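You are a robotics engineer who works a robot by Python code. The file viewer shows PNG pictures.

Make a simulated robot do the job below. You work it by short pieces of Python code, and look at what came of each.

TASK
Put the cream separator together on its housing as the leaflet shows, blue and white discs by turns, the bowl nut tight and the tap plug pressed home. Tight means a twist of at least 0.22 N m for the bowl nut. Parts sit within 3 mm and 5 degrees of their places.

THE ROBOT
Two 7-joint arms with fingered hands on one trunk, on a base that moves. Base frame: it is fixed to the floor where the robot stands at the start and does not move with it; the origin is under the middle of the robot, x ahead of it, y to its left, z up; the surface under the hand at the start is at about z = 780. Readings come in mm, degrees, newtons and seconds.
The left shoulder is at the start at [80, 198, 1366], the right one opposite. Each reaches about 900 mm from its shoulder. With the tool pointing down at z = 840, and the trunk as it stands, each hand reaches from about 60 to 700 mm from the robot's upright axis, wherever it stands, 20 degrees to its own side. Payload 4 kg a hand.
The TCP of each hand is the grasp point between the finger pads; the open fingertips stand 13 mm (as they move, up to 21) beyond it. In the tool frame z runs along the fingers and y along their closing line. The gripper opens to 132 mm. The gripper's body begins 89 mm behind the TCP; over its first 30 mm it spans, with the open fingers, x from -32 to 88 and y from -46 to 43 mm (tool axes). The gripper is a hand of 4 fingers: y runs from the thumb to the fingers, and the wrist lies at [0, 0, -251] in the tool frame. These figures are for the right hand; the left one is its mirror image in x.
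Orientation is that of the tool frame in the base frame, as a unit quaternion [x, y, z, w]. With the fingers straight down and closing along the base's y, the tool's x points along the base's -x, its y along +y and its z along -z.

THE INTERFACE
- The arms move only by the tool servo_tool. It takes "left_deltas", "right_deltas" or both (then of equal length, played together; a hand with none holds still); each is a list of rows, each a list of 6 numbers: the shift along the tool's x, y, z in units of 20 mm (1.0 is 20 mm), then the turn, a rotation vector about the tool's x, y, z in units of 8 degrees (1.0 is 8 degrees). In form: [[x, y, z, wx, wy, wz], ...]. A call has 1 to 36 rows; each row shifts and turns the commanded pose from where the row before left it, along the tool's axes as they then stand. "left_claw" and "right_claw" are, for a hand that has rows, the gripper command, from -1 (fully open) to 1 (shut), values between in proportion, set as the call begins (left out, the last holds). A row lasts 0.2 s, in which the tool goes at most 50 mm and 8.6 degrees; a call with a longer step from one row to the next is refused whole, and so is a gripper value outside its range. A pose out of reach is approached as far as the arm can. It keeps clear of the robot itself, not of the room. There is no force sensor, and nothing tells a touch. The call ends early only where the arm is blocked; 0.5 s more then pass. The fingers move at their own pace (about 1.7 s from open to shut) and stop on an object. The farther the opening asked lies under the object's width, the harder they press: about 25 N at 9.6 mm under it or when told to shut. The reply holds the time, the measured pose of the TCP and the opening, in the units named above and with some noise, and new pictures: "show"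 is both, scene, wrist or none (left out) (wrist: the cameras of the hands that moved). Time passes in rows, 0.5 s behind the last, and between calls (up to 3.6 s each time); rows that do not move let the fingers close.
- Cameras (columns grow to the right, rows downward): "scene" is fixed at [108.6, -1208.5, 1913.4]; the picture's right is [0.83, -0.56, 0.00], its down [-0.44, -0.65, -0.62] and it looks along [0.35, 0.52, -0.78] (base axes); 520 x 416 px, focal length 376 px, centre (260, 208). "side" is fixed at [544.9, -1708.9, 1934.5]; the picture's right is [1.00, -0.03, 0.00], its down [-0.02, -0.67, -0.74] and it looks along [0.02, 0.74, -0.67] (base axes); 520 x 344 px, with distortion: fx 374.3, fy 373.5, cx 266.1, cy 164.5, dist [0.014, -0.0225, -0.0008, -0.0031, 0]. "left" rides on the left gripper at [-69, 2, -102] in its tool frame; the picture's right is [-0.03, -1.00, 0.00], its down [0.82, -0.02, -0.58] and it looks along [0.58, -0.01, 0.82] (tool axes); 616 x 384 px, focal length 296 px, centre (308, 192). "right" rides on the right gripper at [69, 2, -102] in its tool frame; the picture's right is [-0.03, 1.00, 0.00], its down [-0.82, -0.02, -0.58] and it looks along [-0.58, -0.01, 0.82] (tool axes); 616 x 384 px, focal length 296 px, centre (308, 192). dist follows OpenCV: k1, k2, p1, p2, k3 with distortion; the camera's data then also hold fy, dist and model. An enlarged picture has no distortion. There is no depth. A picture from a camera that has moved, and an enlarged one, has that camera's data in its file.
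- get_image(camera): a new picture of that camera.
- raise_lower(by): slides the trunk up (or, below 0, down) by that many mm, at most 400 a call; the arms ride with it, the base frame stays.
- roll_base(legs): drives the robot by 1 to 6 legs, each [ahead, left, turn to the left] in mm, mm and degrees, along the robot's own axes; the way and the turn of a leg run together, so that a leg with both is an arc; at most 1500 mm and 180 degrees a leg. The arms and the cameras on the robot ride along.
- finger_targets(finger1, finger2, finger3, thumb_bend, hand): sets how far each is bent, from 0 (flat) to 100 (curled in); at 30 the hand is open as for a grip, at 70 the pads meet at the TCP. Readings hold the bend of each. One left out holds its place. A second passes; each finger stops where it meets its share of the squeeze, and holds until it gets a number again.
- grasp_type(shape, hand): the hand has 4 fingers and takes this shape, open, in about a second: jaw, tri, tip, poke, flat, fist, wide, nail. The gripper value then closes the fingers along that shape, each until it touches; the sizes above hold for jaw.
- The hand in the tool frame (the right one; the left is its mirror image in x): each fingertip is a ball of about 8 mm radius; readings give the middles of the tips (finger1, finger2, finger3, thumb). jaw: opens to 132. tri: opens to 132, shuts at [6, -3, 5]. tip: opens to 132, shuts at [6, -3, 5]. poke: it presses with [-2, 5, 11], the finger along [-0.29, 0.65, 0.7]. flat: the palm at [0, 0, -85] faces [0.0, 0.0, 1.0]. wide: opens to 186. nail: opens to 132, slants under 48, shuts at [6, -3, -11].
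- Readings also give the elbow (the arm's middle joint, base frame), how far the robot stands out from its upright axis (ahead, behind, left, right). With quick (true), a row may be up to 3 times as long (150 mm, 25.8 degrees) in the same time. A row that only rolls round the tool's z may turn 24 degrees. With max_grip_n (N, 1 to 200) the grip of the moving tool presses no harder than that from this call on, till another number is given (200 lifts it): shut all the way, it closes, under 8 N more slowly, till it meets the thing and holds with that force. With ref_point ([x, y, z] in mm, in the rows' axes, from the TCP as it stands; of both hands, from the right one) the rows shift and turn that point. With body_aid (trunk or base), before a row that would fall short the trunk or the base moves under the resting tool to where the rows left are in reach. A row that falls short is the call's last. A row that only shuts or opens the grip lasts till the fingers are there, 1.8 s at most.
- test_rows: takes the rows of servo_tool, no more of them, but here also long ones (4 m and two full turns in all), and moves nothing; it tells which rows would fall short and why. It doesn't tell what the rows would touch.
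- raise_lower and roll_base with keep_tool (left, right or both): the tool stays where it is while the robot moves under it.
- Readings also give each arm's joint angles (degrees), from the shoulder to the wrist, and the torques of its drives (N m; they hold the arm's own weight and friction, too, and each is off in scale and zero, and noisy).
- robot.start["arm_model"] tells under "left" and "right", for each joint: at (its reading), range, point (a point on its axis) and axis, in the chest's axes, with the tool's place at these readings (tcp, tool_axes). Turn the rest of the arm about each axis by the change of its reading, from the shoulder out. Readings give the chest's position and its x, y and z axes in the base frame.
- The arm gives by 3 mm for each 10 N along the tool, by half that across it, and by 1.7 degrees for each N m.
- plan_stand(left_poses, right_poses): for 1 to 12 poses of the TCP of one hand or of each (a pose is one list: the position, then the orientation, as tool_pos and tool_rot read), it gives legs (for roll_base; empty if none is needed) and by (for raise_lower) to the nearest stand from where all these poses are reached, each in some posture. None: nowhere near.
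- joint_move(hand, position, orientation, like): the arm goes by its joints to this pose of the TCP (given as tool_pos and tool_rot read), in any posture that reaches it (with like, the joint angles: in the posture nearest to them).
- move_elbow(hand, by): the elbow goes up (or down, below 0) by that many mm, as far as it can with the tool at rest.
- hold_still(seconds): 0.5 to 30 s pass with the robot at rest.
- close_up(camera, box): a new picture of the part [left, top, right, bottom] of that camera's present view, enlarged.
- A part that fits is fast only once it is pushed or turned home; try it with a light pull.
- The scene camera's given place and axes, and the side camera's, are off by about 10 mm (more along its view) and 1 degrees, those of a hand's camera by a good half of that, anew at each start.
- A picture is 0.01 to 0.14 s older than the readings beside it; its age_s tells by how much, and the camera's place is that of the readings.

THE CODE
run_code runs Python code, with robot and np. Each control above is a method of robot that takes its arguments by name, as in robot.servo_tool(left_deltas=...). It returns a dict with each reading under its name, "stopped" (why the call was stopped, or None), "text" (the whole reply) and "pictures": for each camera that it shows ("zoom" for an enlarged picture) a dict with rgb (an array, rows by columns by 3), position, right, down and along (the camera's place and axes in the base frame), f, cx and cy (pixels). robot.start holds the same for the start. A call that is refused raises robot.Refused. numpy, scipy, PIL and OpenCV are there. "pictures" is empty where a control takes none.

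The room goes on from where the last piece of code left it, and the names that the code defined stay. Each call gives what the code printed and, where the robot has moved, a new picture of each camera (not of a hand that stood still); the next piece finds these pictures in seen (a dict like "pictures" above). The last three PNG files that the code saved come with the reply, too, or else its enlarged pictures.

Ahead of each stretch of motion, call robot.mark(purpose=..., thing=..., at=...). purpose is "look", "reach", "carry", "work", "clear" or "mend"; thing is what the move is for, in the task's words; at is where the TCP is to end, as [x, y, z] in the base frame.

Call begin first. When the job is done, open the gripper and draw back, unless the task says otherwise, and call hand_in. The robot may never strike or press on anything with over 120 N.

Request:
begin()

```text
The code runs in /workdir/runs/start0.
t: 0.0
left_tool_pos: [631.3, 79.7, 986.5]
left_tool_rot: [0.0, 1.0, 0.0, -0.001]
left_finger_gap: 132.0
left_shape: jaw
left_bend: [30.0, 30.0, 30.0, 30.0]
left_fingertips: [[-17.9, 74.4, 4.8], [17.6, 73.8, 4.7], [18.1, -73.6, 4.8], [-18.3, -73.8, 5.1]]
left_joint angles: [-12.0, 35.4, 23.7, 50.0, 125.8, 140.3, -132.1]
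left_joint torques: [0.65, 14.05, 9.33, 9.15, -0.11, 0.15, 0.17]
left_elbow: [334.7, 143.1, 1174.2]
right_tool_pos: [372.5, -378.2, 987.5]
right_tool_rot: [0.0, 1.0, 0.0, -0.002]
right_finger_gap: 131.9
right_shape: jaw
right_bend: [30.0, 30.0, 30.0, 30.0]
right_fingertips: [[17.9, 74.1, 5.0], [-17.7, 74.6, 4.9], [-17.9, -73.7, 5.2], [17.6, -73.5, 4.3]]
right_joint angles: [31.9, -34.7, 80.9, 70.0, 112.3, 156.9, -9.6]
right_joint torques: [-0.4, 7.0, 12.42, 7.16, 0.08, 0.1, 0.11]
right_elbow: [124.2, -223.2, 1134.8]
trunk travel left (down, up): [-775.0, 65.0]
robot x, y, heading: [-0.1, 3.2, 0.0]
stands out: [725.0, 275.0, 277.0, 461.0]
chest position: [2.5, -0.7, 1366.6]
chest axes: [[1.0, 0.0, -0.0024], [0.0, 1.0, 0.0007], [0.0024, -0.0007, 1.0]]
at 0 s; pictures: scene, right, left, side
```

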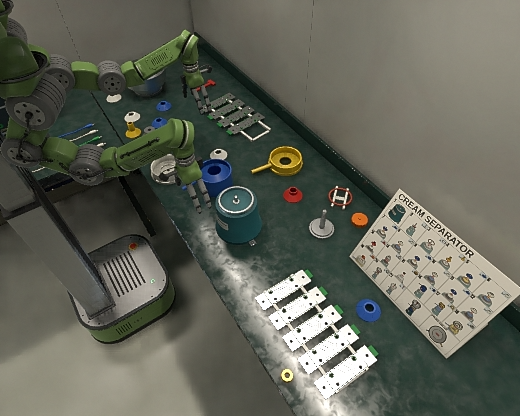

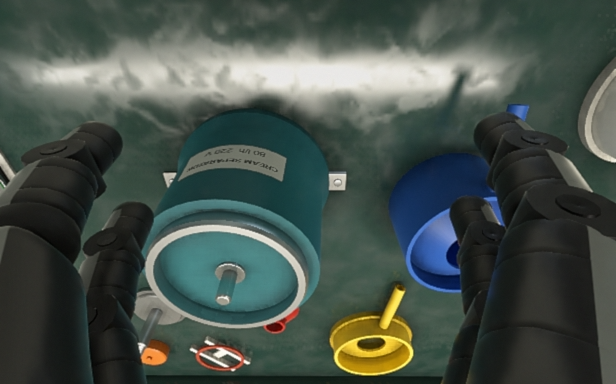

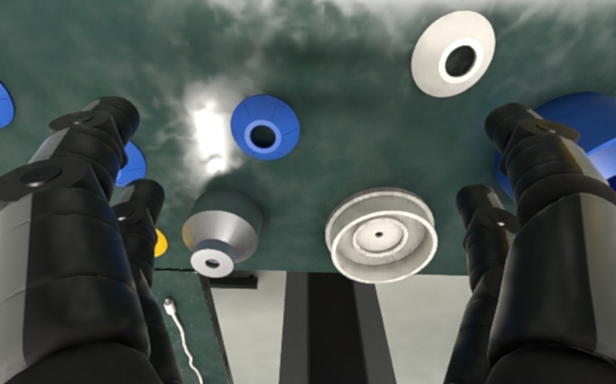

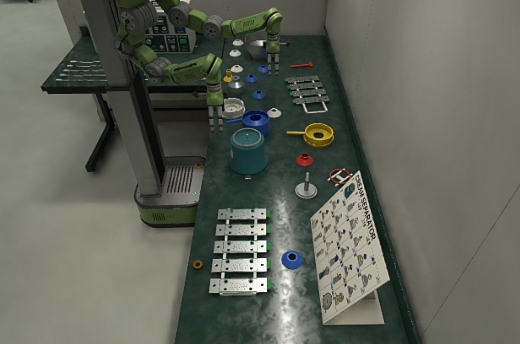

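```python
from PIL import Image
import json
def save(p,name,scale=1):
    im=Image.fromarray(p['rgb'] if isinstance(p,dict) else p)
    if scale!=1: im=im.resize((int(im.width*scale),int(im.height*scale)),Image.LANCZOS)
    im.save(name)
print(robot.start.keys())
print(robot.start['arm_model'])
for k,v in robot.start['pictures'].items(): print(k,{a:b for a,b in v.items() if a!='rgb'})
r=robot.close_up(camera='scene',box=[345,180,520,360])
print(r.keys(), r['pictures']['zoom']['rgb'].shape)
save(r['pictures']['zoom'],'a.png')
```

```text
dict_keys(['stopped', 'text', 't', 'left_tool_pos', 'left_tool_rot', 'left_finger_gap', 'left_shape', 'left_bend', 'left_fingertips', 'left_joint angles', 'left_joint torques', 'left_elbow', 'right_tool_pos', 'right_tool_rot', 'right_finger_gap', 'right_shape', 'right_bend', 'right_fingertips', 'right_joint angles', 'right_joint torques', 'right_elbow', 'trunk travel left (down, up)', 'robot x, y, heading', 'stands out', 'chest position', 'chest axes', 'pictures', 'arm_model'])
{'left': {'at': [-12.01, 35.4, 23.7, 50.03, 125.83, 140.26, -132.14], 'range': [[-107.0, 107.0], [-66.0, 124.0], [-26.0, 95.0], [2.0, 147.0], [-164.0, 164.0], [-164.0, 164.0], [-172.0, 172.0]], 'point': [[76.5, 198.6, 100.2], [76.8, 198.5, 0.2], [172.2, 178.1, -136.5], [331.4, 144.3, -191.4], [433.2, 122.6, -193.2], [624.8, 81.8, -124.7], [625.0, 81.8, -194.7]], 'axis': [[-0.0024, 0.0007, 1.0], [-0.2081, -0.9781, 0.0002], [-0.2081, -0.9781, 0.0002], [-0.2081, -0.9781, 0.0002], [-0.9233, 0.1964, -0.3301], [-0.5829, 0.6424, 0.4975], [-0.0038, 0.0007, 1.0]], 'slides': [False, False, False, False, False, False, False], 'tcp': [625.7, 81.7, -376.0], 'tool_axes': [[-1.0, 0.0, -0.0038], [0.0, 1.0, -0.0007], [0.0038, -0.0007, -1.0]]}, 'right': {'at': [31.85, -34.71, 80.88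, 69.98, 112.26, 156.9, -9.62], 'range': [[-107.0, 107.0], [-66.0, 124.0], [-26.0, 95.0], [2.0, 147.0], [-164.0, 164.0], [-164.0, 164.0], [-172.0, 172.0]], 'point': [[76.5, -196.5, 100.5], [76.8, -196.6, 0.5], [-4.1, -146.2, -137.8], [120.2, -223.4, -227.8], [208.1, -278.0, -216.9], [366.1, -376.2, -125.0], [366.3, -376.3, -195.0]], 'axis': [[0.0024, -0.0007, -1.0], [-0.5278, -0.8494, -0.0007], [-0.5278, -0.8494, -0.0007], [-0.5278, -0.8494, -0.0007], [0.7614, -0.4734, 0.4429], [0.8557, -0.145, -0.4968], [0.0038, -0.0009, -1.0]], 'slides': [False, False, False, False, False, False, False], 'tcp': [367.0, -376.5, -376.3], 'tool_axes': [[-1.0, -0.0001, -0.0038], [-0.0001, 1.0, -0.0009], [0.0038, -0.0009, -1.0]]}}
scene {'position': array([  108.6, -1208.5,  1913.4]), 'right': array([ 0.8309, -0.5565,  0.    ]), 'down': array([-0.4355, -0.6503, -0.6224]), 'along': array([ 0.3464,  0.5172, -0.7827]), 'f': 376.2, 'cx': 260.0, 'cy': 208.0, 'age_s': 0.073}
right {'position': array([ 302.3, -374.9, 1086.8]), 'right': array([2.600e-02, 9.997e-01, 4.000e-04]), 'down': array([ 0.8173, -0.0215,  0.5757]), 'along': array([ 0.5755, -0.0147, -0.8176]), 'f': 296.3, 'cx': 308.0, 'cy': 192.0, 'age_s': 0.033}
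left {'position': array([ 700.1,   82. , 1089.7]), 'right': array([ 2.490e-02, -9.997e-01, -9.000e-04]), 'down': array([-0.815 , -0.0208,  0.579 ]), 'along': array([-0.5789, -0.0137, -0.8153]), 'f': 296.3, 'cx': 308.0, 'cy': 192.0, 'age_s': 0.028}
side {'position': array([  544.9, -1708.9,  1934.5]), 'right': array([ 0.9996, -0.028 ,  0.    ]), 'down': array([-0.0188, -0.6696, -0.7425]), 'along': array([ 0.0208,  0.7422, -0.6698]), 'f': 374.3, 'cx': 266.1, 'cy': 164.5, 'fy': 373.5, 'dist': array([ 0.014 , -0.0225, -0.0008, -0.0031,  0.    ]), 'model': 'radial', 'age_s': 0.062}
dict_keys(['stopped', 'text', '2.31 times; it has an f, cx and cy of its own', 'pictures']) (416, 520, 3)
at 0 s; pictures: a.png
```

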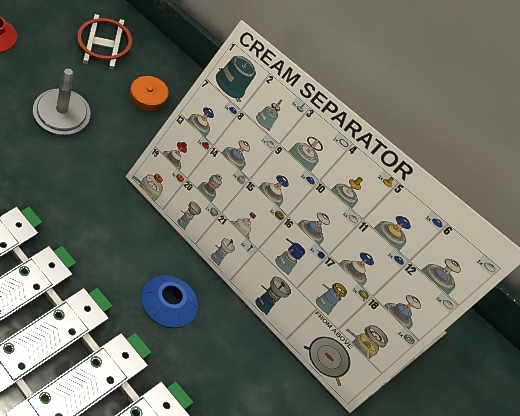

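```python
import cv2
def zoom(cam,box):
    r=robot.close_up(camera=cam,box=[float(b) for b in box]); return r['pictures']['zoom']
def proj(p,P):
    P=np.atleast_2d(np.array(P,float)); d=P-p['position']
    x=d@p['right']; y=d@p['down']; z=d@p['along']
    a=x/z; b=y/z
    if 'dist' in p and p['dist'] is not None:
        k1,k2,p1,p2,k3=p['dist']; r2=a*a+b*b; s=1+k1*r2+k2*r2**2+k3*r2**3
        a,b=a*s+2*p1*a*b+p2*(r2+2*a*a), b*s+p1*(r2+2*b*b)+2*p2*a*b
    return np.stack([p['cx']+p['f']*a,p['cy']+p.get('fy',p['f'])*b],-1)
def ray(p,u,v):
    a=(u-p['cx'])/p['f']; b=(v-p['cy'])/p.get('fy',p['f'])
    if 'dist' in p and p['dist'] is not None:
        q=cv2.undistortPoints(np.array([[[a,b]]],float),np.eye(3),np.array(p['dist']))[0,0]; a,b=q
    d=a*p['right']+b*p['down']+p['along']; return d/np.linalg.norm(d)
def onz(p,u,v,z):
    d=ray(p,u,v); t=(z-p['position'][2])/d[2]; return p['position']+t*d
def tri(obs):
    A=np.zeros((3,3)); b=np.zeros(3)
    for p,u,v in obs:
        d=ray(p,u,v); M=np.eye(3)-np.outer(d,d); A+=M; b+=M@p['position']
    X=np.linalg.solve(A,b)
    res=[np.linalg.norm(np.cross(X-p['position'],ray(p,u,v))) for p,u,v in obs]
    return X,res
S0=robot.start['pictures']
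def mosaic(cam,box,k=6):
    base=S0[cam]; W=base['rgb'].shape[1]; H=base['rgb'].shape[0]
    tw,th=W/k,H/k
    l,t,r_,b=box
    Wm=int((r_-l)*k); Hm=int((b-t)*k)
    out=np.zeros((Hm,Wm,3),np.float32); cnt=np.zeros((Hm,Wm,1),np.float32)
    ref=dict(position=base['position'],right=base['right'],down=base['down'],along=base['along'],f=base['f']*k,cx=(base['cx']-l)*k,cy=(base['cy']-t)*k)
    xs=np.linspace(l,max(l,r_-tw),int(np.ceil((r_-l)/tw*1.15)))
    ys=np.linspace(t,max(t,b-th),int(np.ceil((b-t)/th*1.15)))
    def K(p): return np.array([[p['f'],0,p['cx']],[0,p['f'],p['cy']],[0,0,1]])
    def R(p): return np.stack([p['right'],p['down'],p['along']])
    for x in xs:
        for y in ys:
            z=zoom(cam,[x,y,min(W,x+tw),min(H,y+th)])
            Hh=K(ref)@R(ref)@np.linalg.inv(R(z))@np.linalg.inv(K(z))
            w=cv2.warpPerspective(z['rgb'].astype(np.float32),Hh,(Wm,Hm),flags=cv2.INTER_CUBIC)
            m=cv2.warpPerspective(np.ones(z['rgb'].shape[:2],np.float32),Hh,(Wm,Hm),flags=cv2.INTER_NEAREST)
            m=cv2.erode(m,np.ones((5,5)))[...,None]
            out+=w*m; cnt+=m
    ref['rgb']=np.clip(out/np.maximum(cnt,1e-6),0,255).astype(np.uint8)
    return ref
z=zoom('scene',[370,190,456,259]); print({a:b for a,b in z.items() if a!='rgb'})
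leaf=mosaic('scene',[345,180,520,365])
save(leaf,'a.png')
```

```text
{'position': array([  108.6, -1208.5,  1913.4]), 'right': array([ 0.8309, -0.5565,  0.    ]), 'down': array([-0.4355, -0.6503, -0.6224]), 'along': array([ 0.3464,  0.5172, -0.7827]), 'f': 2268.1, 'cx': -662.4, 'cy': 108.5, 'age_s': 0.073}
at 0 s; pictures: a.png
```

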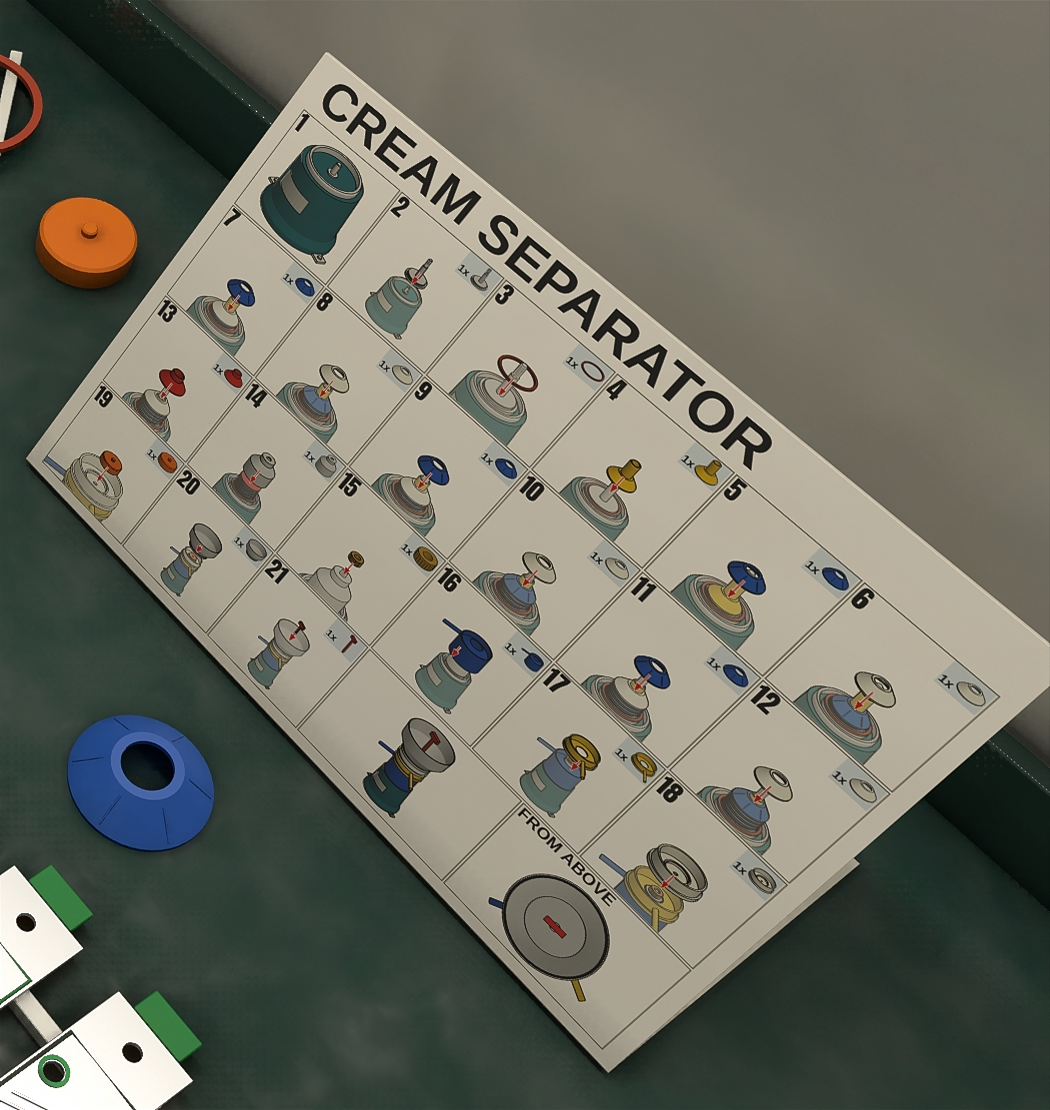

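```python
src=np.float32([[305,110],[999,698],[603,1047],[43,462]])
dst=np.float32([[20,20],[2420,20],[2420,1420],[20,1420]])
Hh=cv2.getPerspectiveTransform(src,dst)
rect=cv2.warpPerspective(leaf['rgb'],Hh,(2440,1440),flags=cv2.INTER_CUBIC)
save(rect[:730,:1230],'a.png');save(rect[:730,1210:],'b.png');save(rect[710:,:],'c.png',0.8)
```

```text
at 0 s; pictures: a.png, b.png, c.png
```

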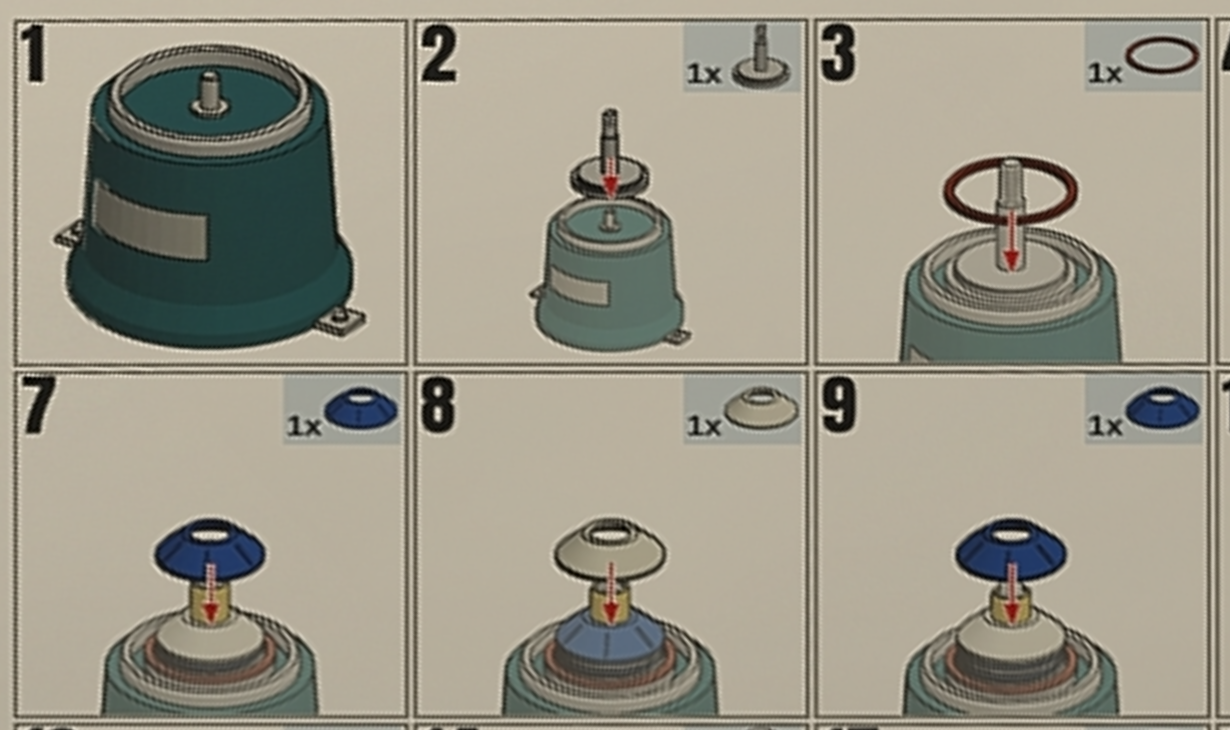

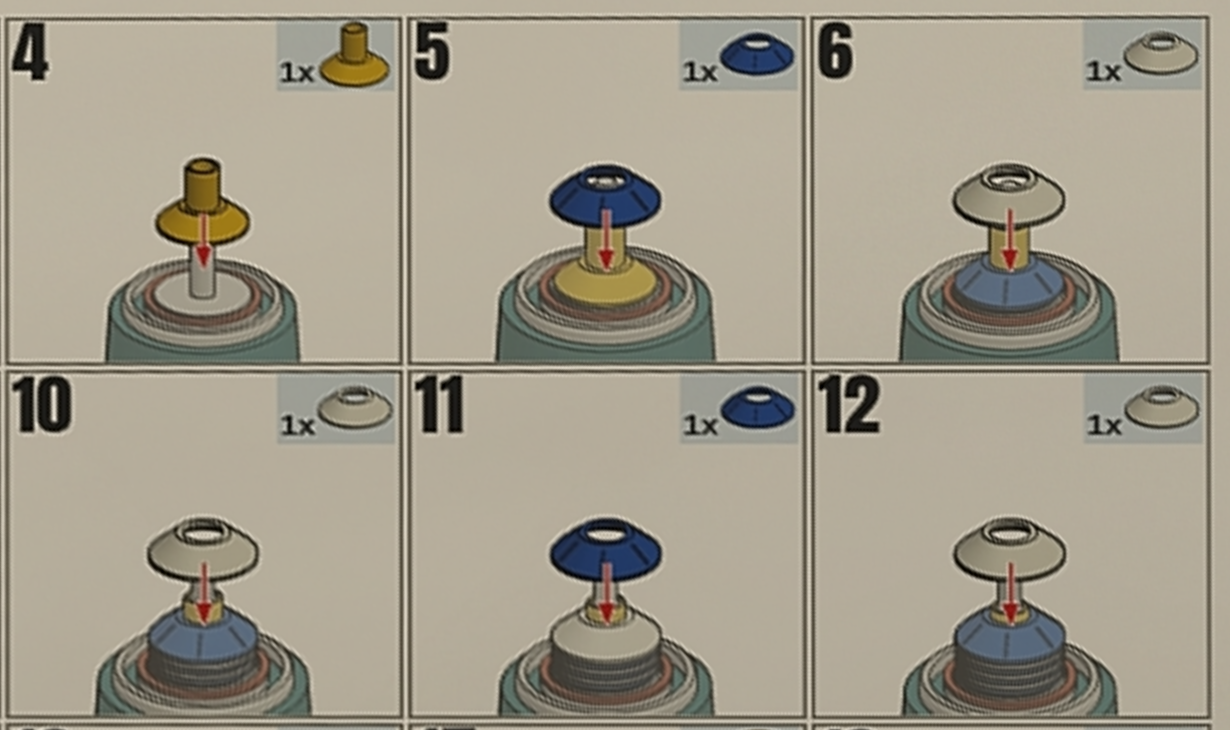

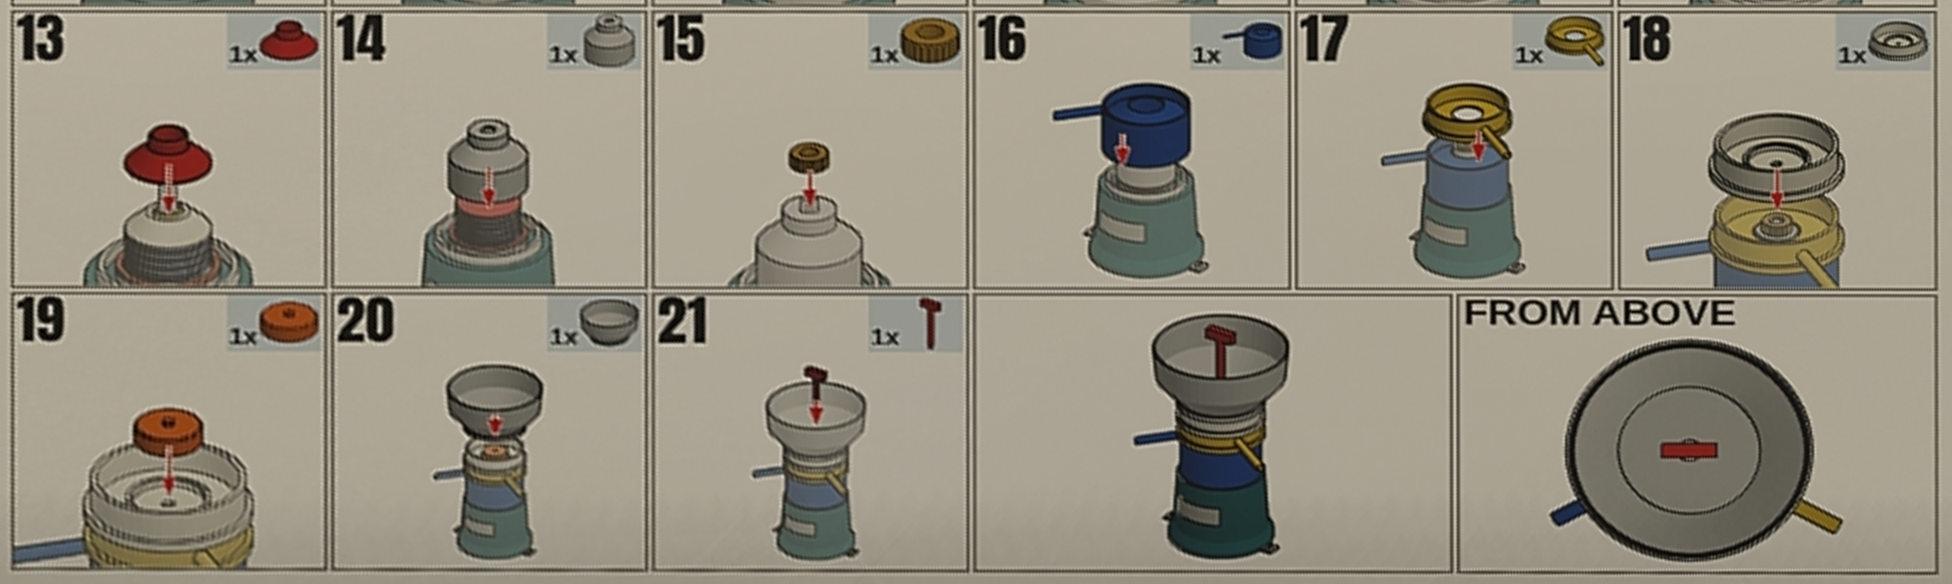

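```python
save(rect[710:1070,0:1230],'a.png',1.3);save(rect[710:1070,1210:],'b.png',1.3);save(rect[1060:,1210:],'c.png',1.4)
```

```text
at 0 s; pictures: a.png, b.png, c.png
```

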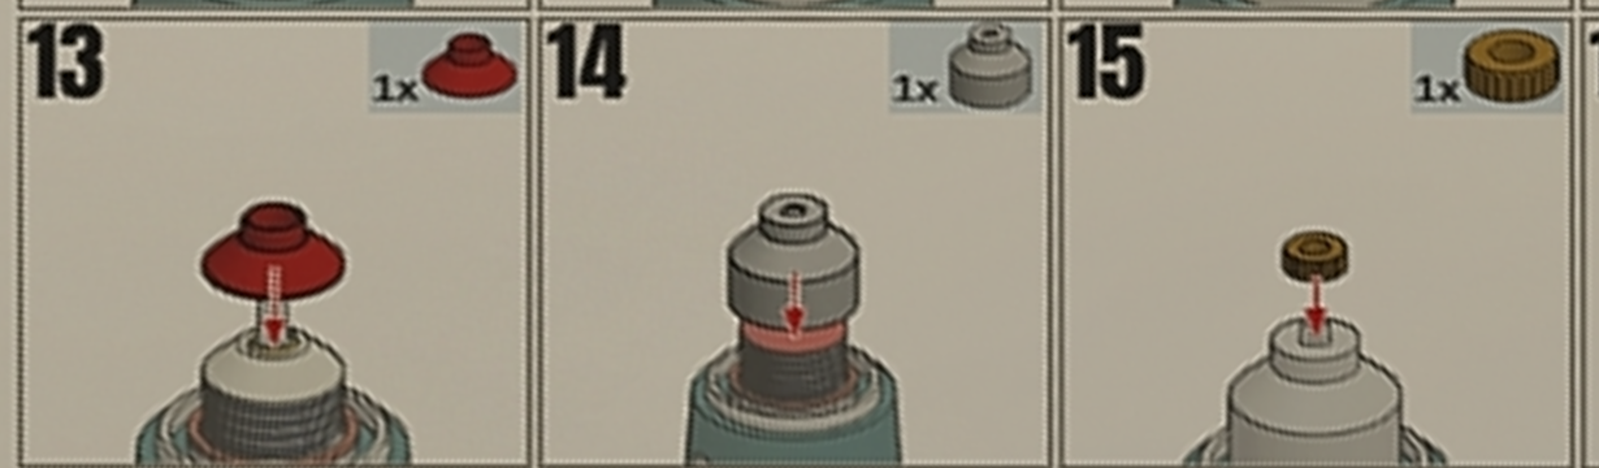

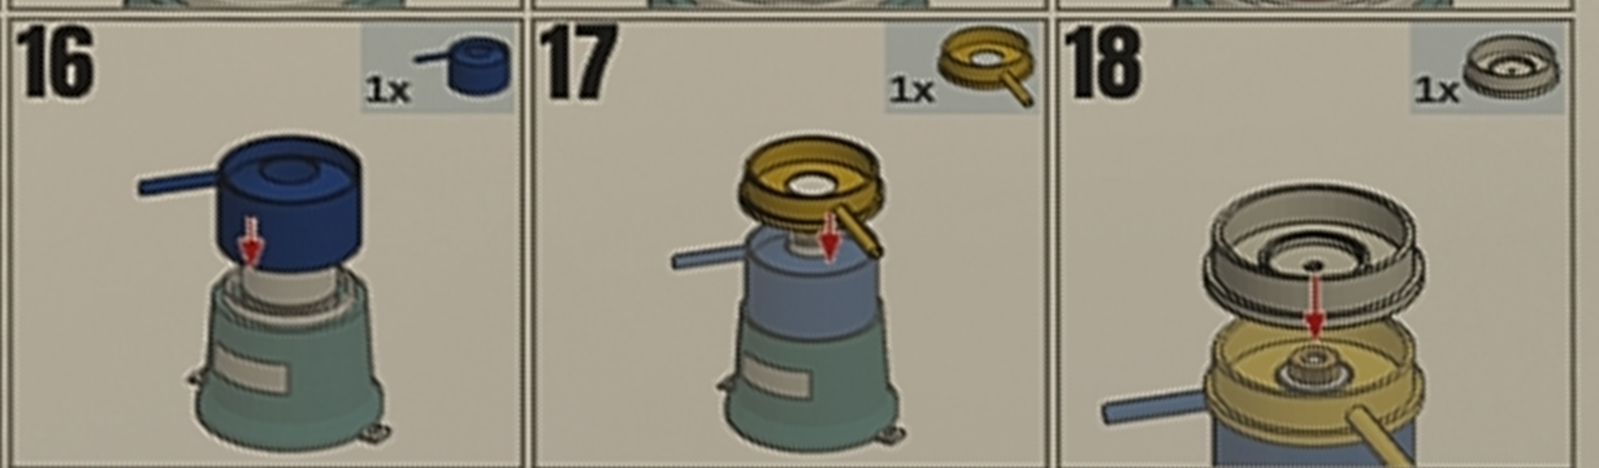

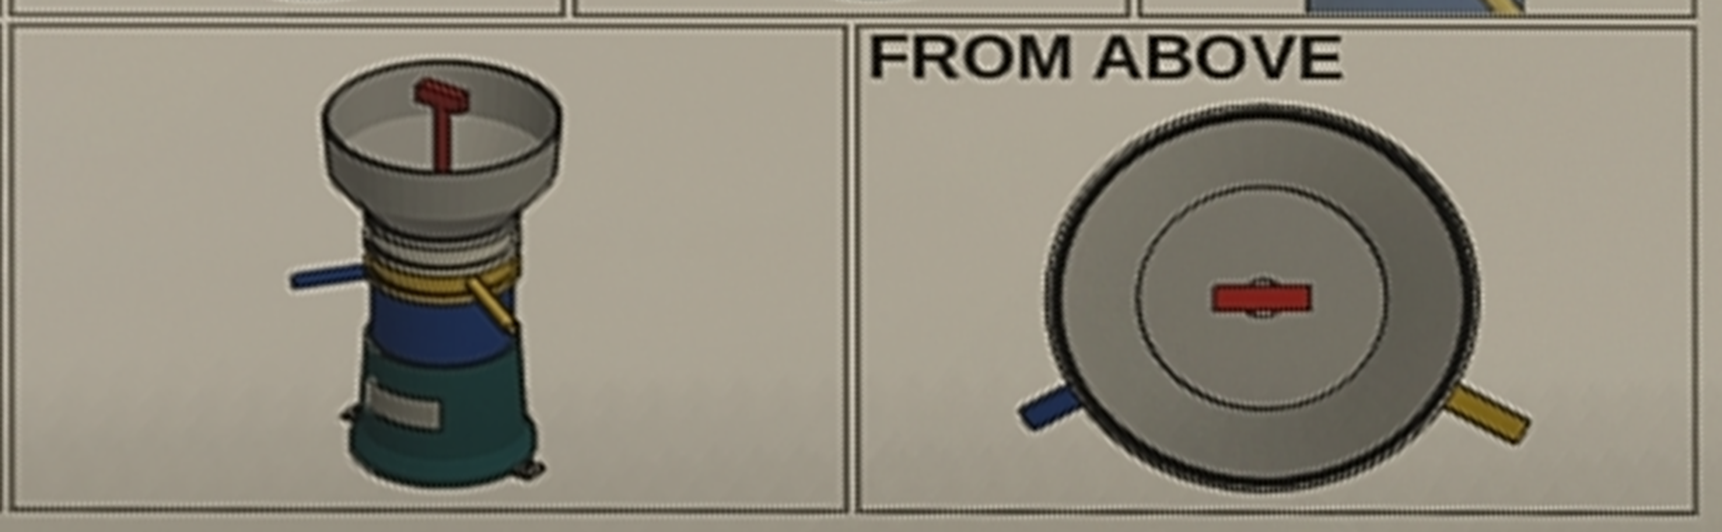

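```python
sc1=mosaic('scene',[90,50,290,210]); save(sc1,'a.png')
sc2=mosaic('scene',[190,130,390,270]); save(sc2,'b.png')
sd1=mosaic('side',[200,25,370,205]); save(sd1,'c.png')
```

```text
at 0 s; pictures: a.png, b.png, c.png
```

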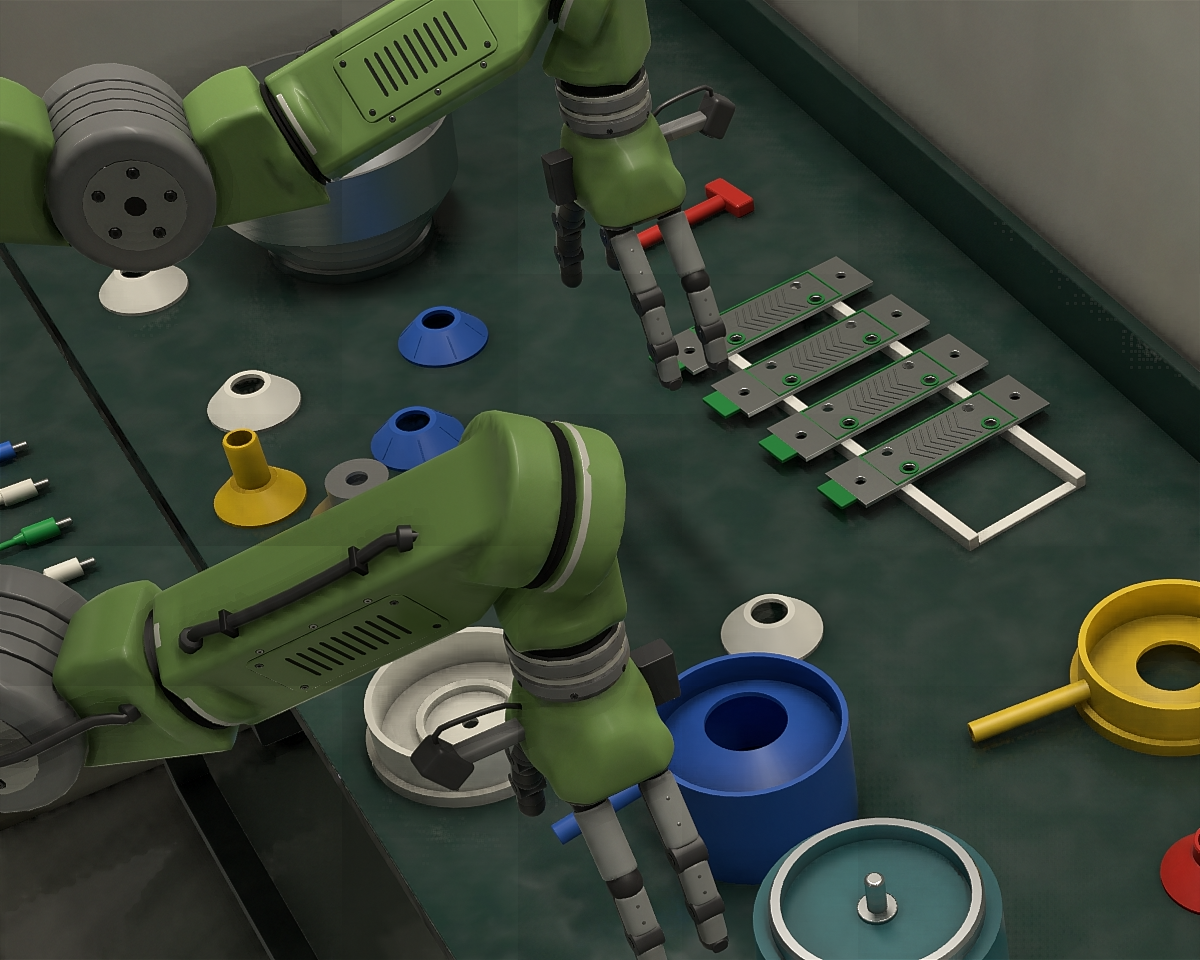

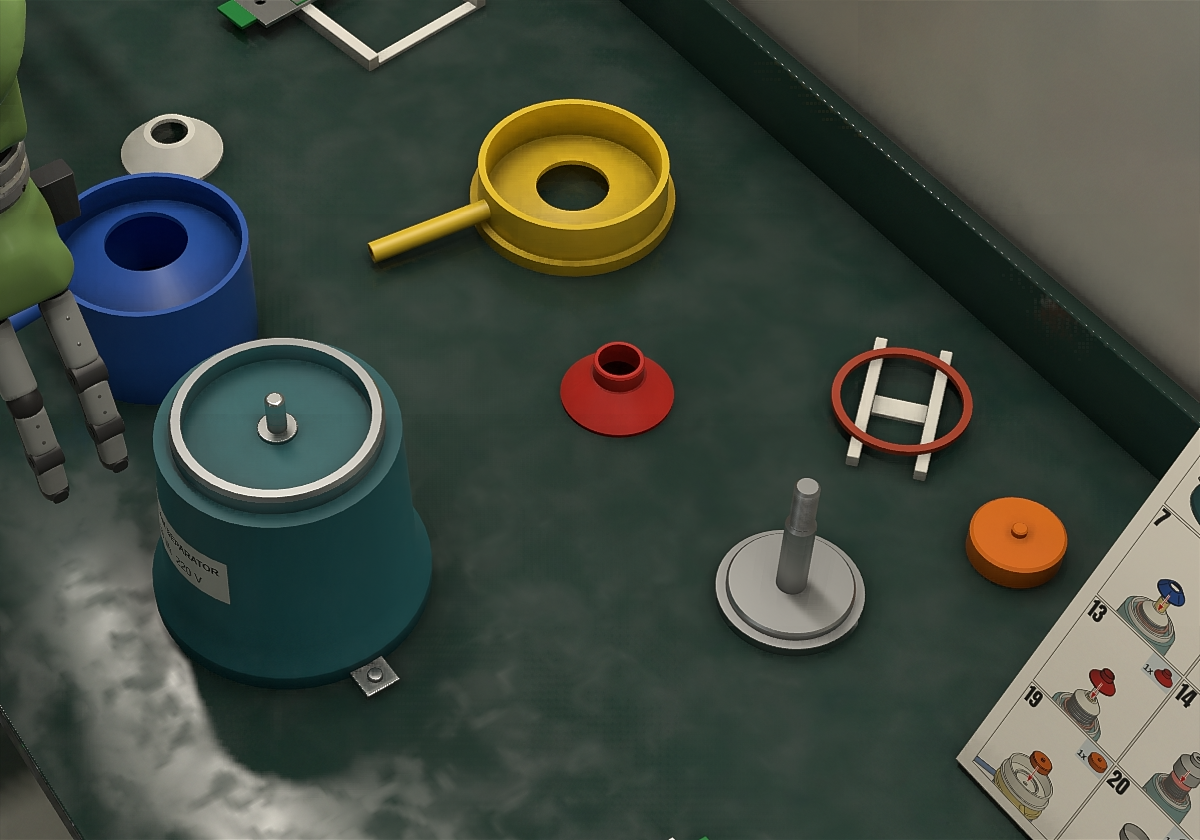

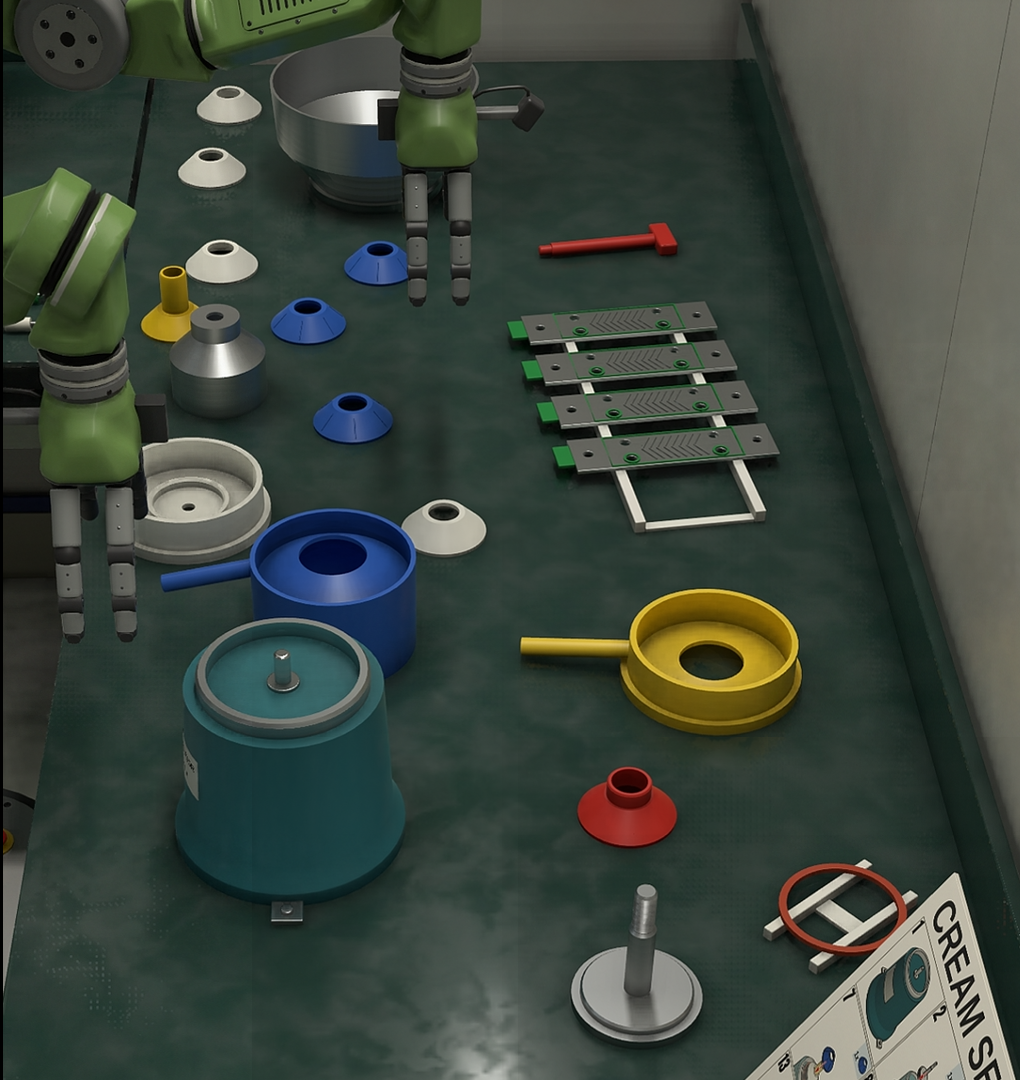

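```python
sd2=mosaic('side',[175,180,345,305]); save(sd2,'a.png')
sc3=mosaic('scene',[245,260,395,405]); save(sc3,'b.png')
rh0=mosaic('right',[100,80,560,384],k=3); save(rh0,'c.png')
lh0=mosaic('left',[0,0,616,300],k=3)
```

```text
at 0 s; pictures: a.png, b.png, c.png
```

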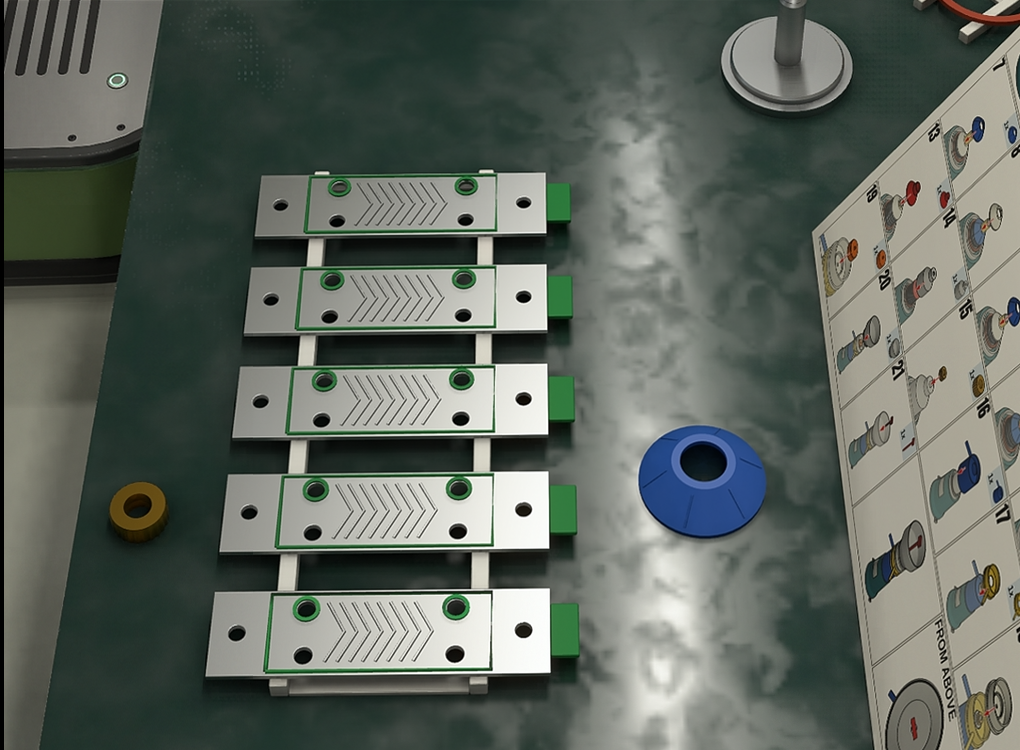

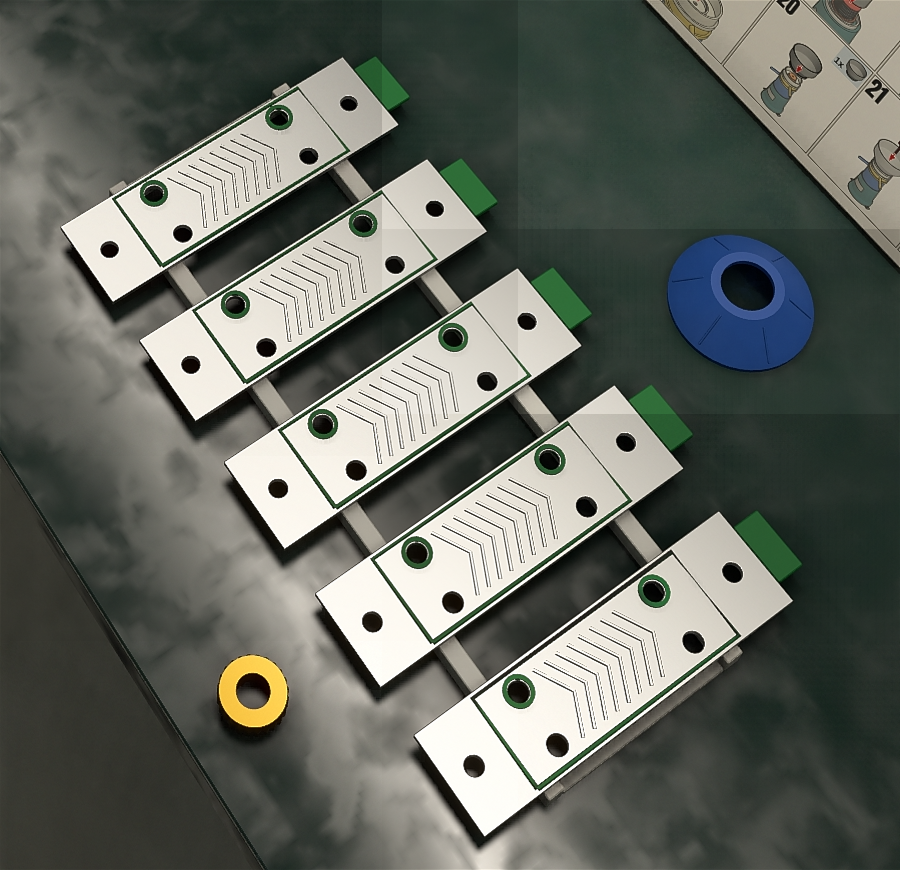

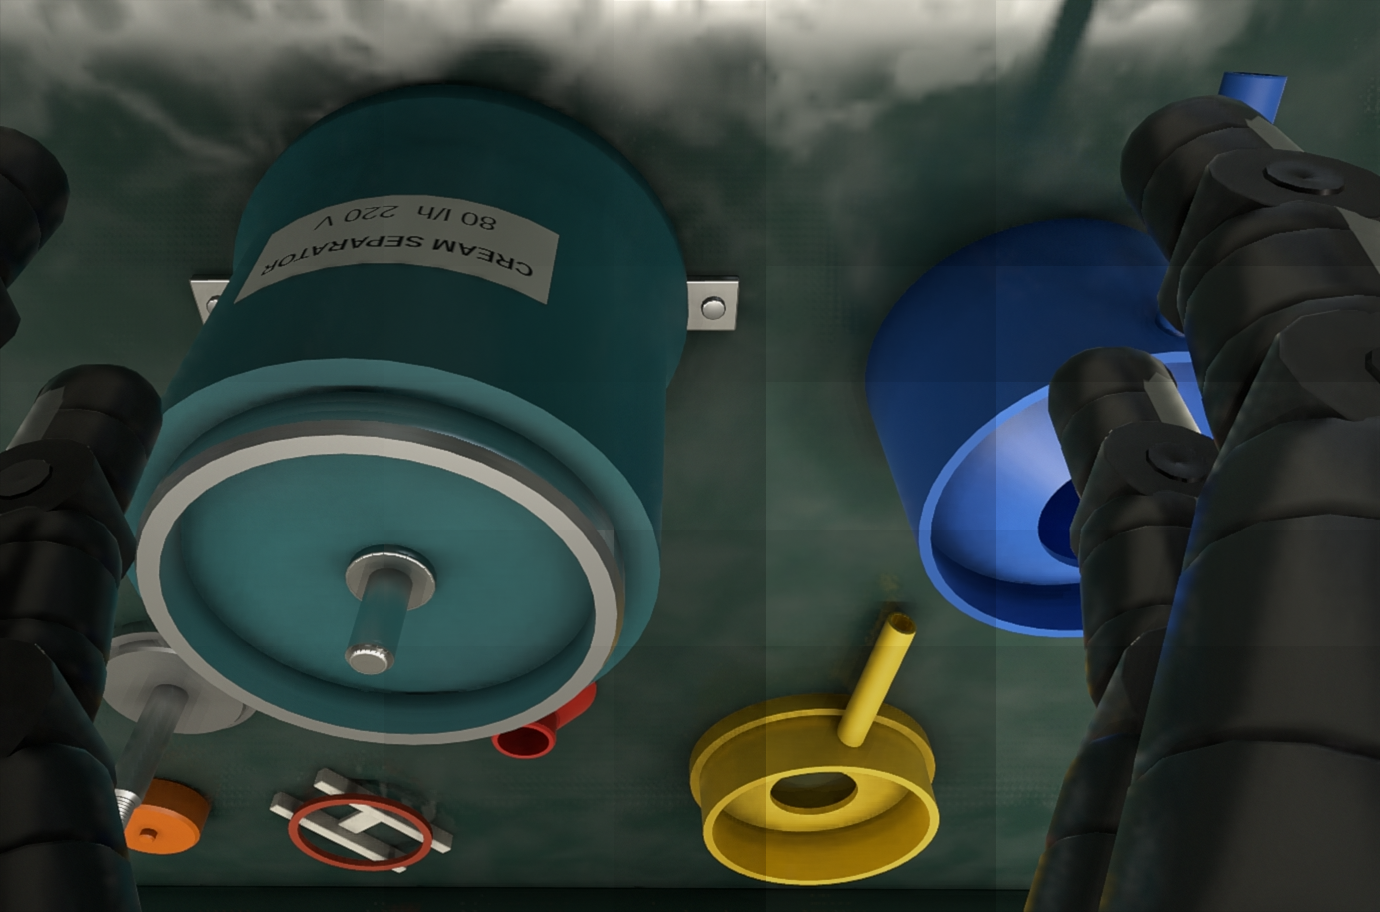

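```python
save(lh0,'a.png')
np.set_printoptions(precision=1,suppress=True,linewidth=160)
P={
'spindle_top':[(sc2,274,398),(sd1,282,654),(rh0,370,661)],
'base_top':[(sc2,808,486),(sd1,646,891)],
'red_top':[(sc2,620,359),(sd1,629,781),(rh0,524,740)],
'ring':[(sc2,902,401),(sd1,843,909),(rh0,360,832)],
'yel_hole':[(sc2,573,186),(sd1,711,660),(rh0,813,790)],
'blue_hole':[(sc2,146,241),(sd1,332,554)],
'w1':[(sc2,169,129),(sd1,444,511)],
'b_far':[(sc3,746,285),(sd2,703,460)],
'nut':[(sc3,253,691),(sd2,137,506)],
'b_a':[(sc1,438,319),(sd1,380,249)],
'b_b':[(sc1,413,420),(sd1,307,306)],
'w_a':[(sc1,247,383),(sd1,220,247)],
'dist':[(sc1,239,438),(sd1,173,272)],
'hood':[(sc1,356,478),(sd1,216,317)],
'fch':[(sc1,471,722),(sd1,188,507)],
'tabR':[(sc2,375,674),(sd1,287,910)],
}
for k,o in P.items():
    X,r=tri(o); print(k,X,np.array(r))
print('float',onz(sc2,1019,530,805))
for n,uv in dict(w3=(211,155),w4=(229,92),b3=(352,403),plugtip=(540,250),plughead=(664,238),tank=(375,180)).items(): print(n,onz(sd1,*uv,795))
```

```text
spindle_top [ 500.9 -453.   949.1] [24.9 21.3  7.5]
base_top [ 723.7 -681.7  940.7] [15.3 15.3]
red_top [ 756.5 -449.9  820.7] [28.1 22.2  9.3]
ring [ 898.7 -570.9  800.5] [25.7 21.8  8. ]
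yel_hole [ 839.  -285.9  805.2] [32.2 23.5 11.3]
blue_hole [ 522.3 -298.2  930.7] [21.8 21.8]
w1 [ 613.8 -157.4  870.8] [24.6 24.6]
b_far [ 643.6 -997.1  863.8] [12.3 12.3]
nut [  330.1 -1013.4   858.8] [12. 12.]
b_a [566.5 264.6 881.1] [33. 33.]
b_b [497.1 155.7 883.7] [30.6 30.6]
w_a [412.5 257.8 890.1] [32.5 32.5]
dist [375.  158.9 919.1] [30.2 30.2]
hood [419.8  53.  933.1] [28. 28.]
fch [ 400.1 -141.7  869.4] [24.4 24.4]
tabR [ 489.5 -602.   852.7] [17. 17.]
float [ 877.7 -721.2  805. ]
w3 [401. 722. 795.]
w4 [416.9 891.5 795. ]
b3 [554.8 179.4 795. ]
plugtip [759.4 483.8 795. ]
plughead [894.7 507.2 795. ]
tank [586.9 653.7 795. ]
at 0 s; pictures: a.png
```

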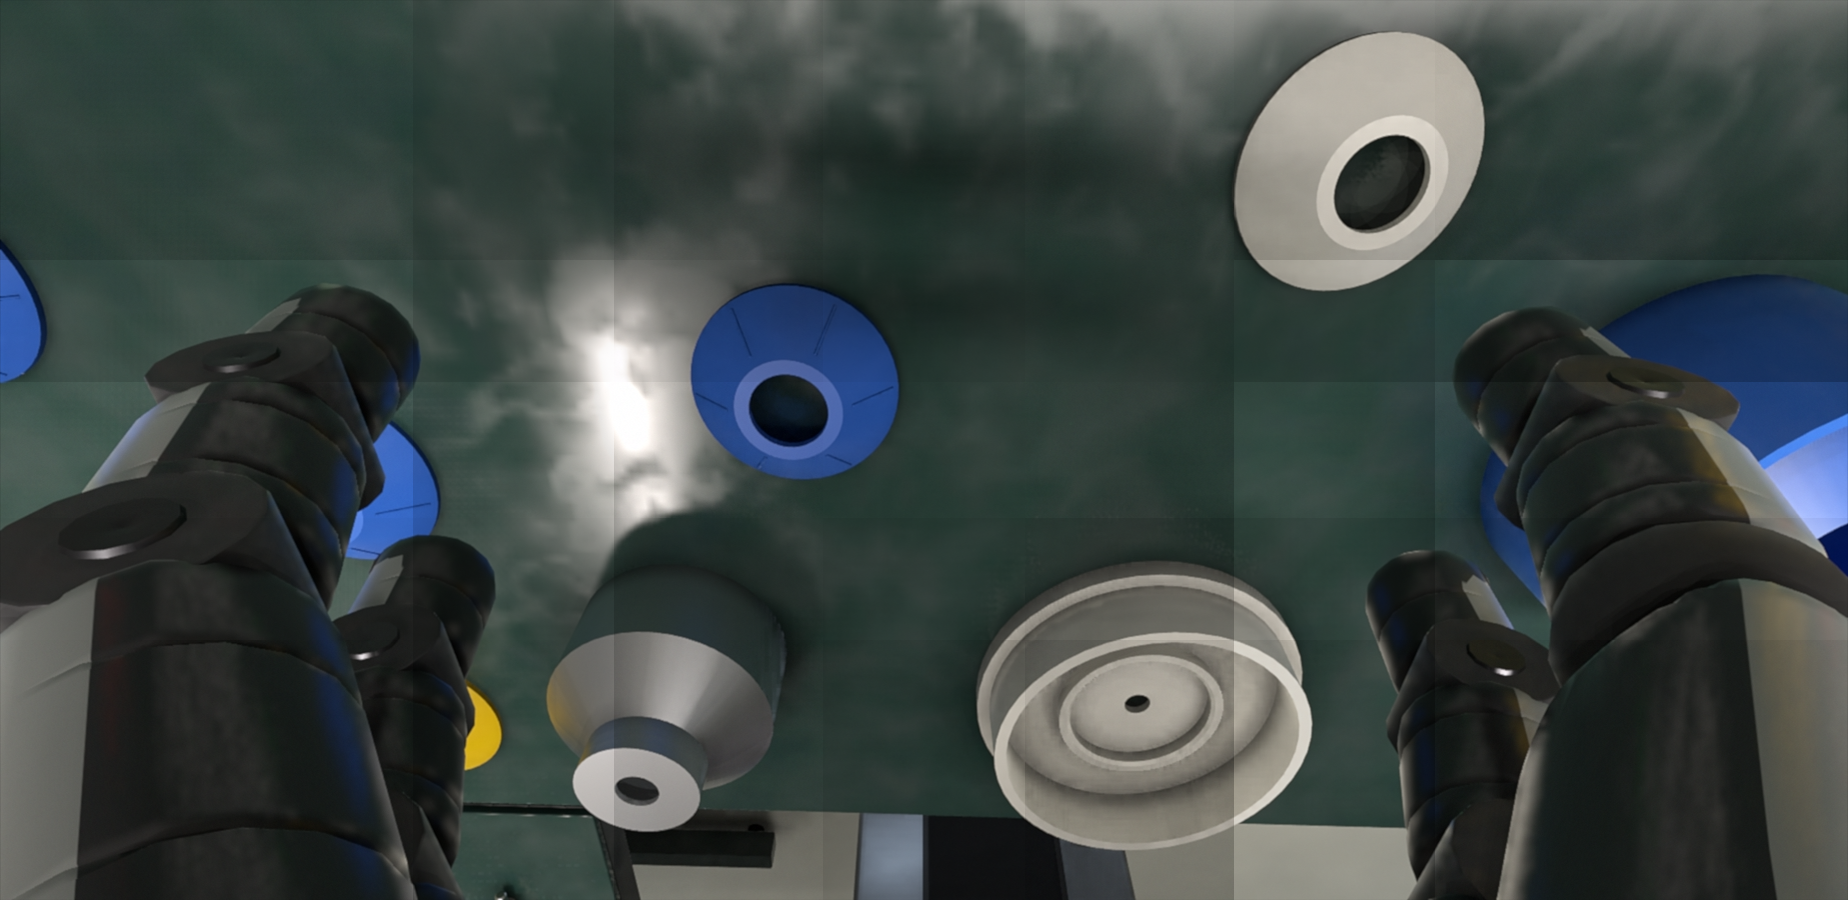

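```python
def crop(p,box,s=3):
    l,t,r,b=[int(x) for x in box]
    return cv2.resize(p['rgb'][t:b,l:r],None,fx=s,fy=s,interpolation=cv2.INTER_CUBIC)
def hcat(ims):
    H=max(i.shape[0] for i in ims)
    return np.hstack([np.pad(i,((0,H-i.shape[0]),(0,4),(0,0))) for i in ims])
def vcat(ims):
    W=max(i.shape[1] for i in ims)
    return np.vstack([np.pad(i,((0,4),(0,W-i.shape[1]),(0,0))) for i in ims])
def gam(im,g=0.55): return (255*(im/255.)**g).astype(np.uint8)
save(gam(hcat([crop(sc2,[0,330,150,520],4),crop(sd1,[30,460,160,650],4),crop(sd1,[380,160,490,320],4)])),'a.png')
save(gam(vcat([hcat([crop(sd1,[300,380,400,450],6),crop(sd1,[395,490,495,565],6)]),hcat([crop(sd1,[170,135,260,200],6),crop(sd2,[630,415,775,545],4)])]),0.8),'b.png')
big=mosaic('side',[20,0,260,240],k=4); save(gam(big['rgb'],0.7),'c.png')
```

```text
at 0 s; pictures: a.png, b.png, c.png
```

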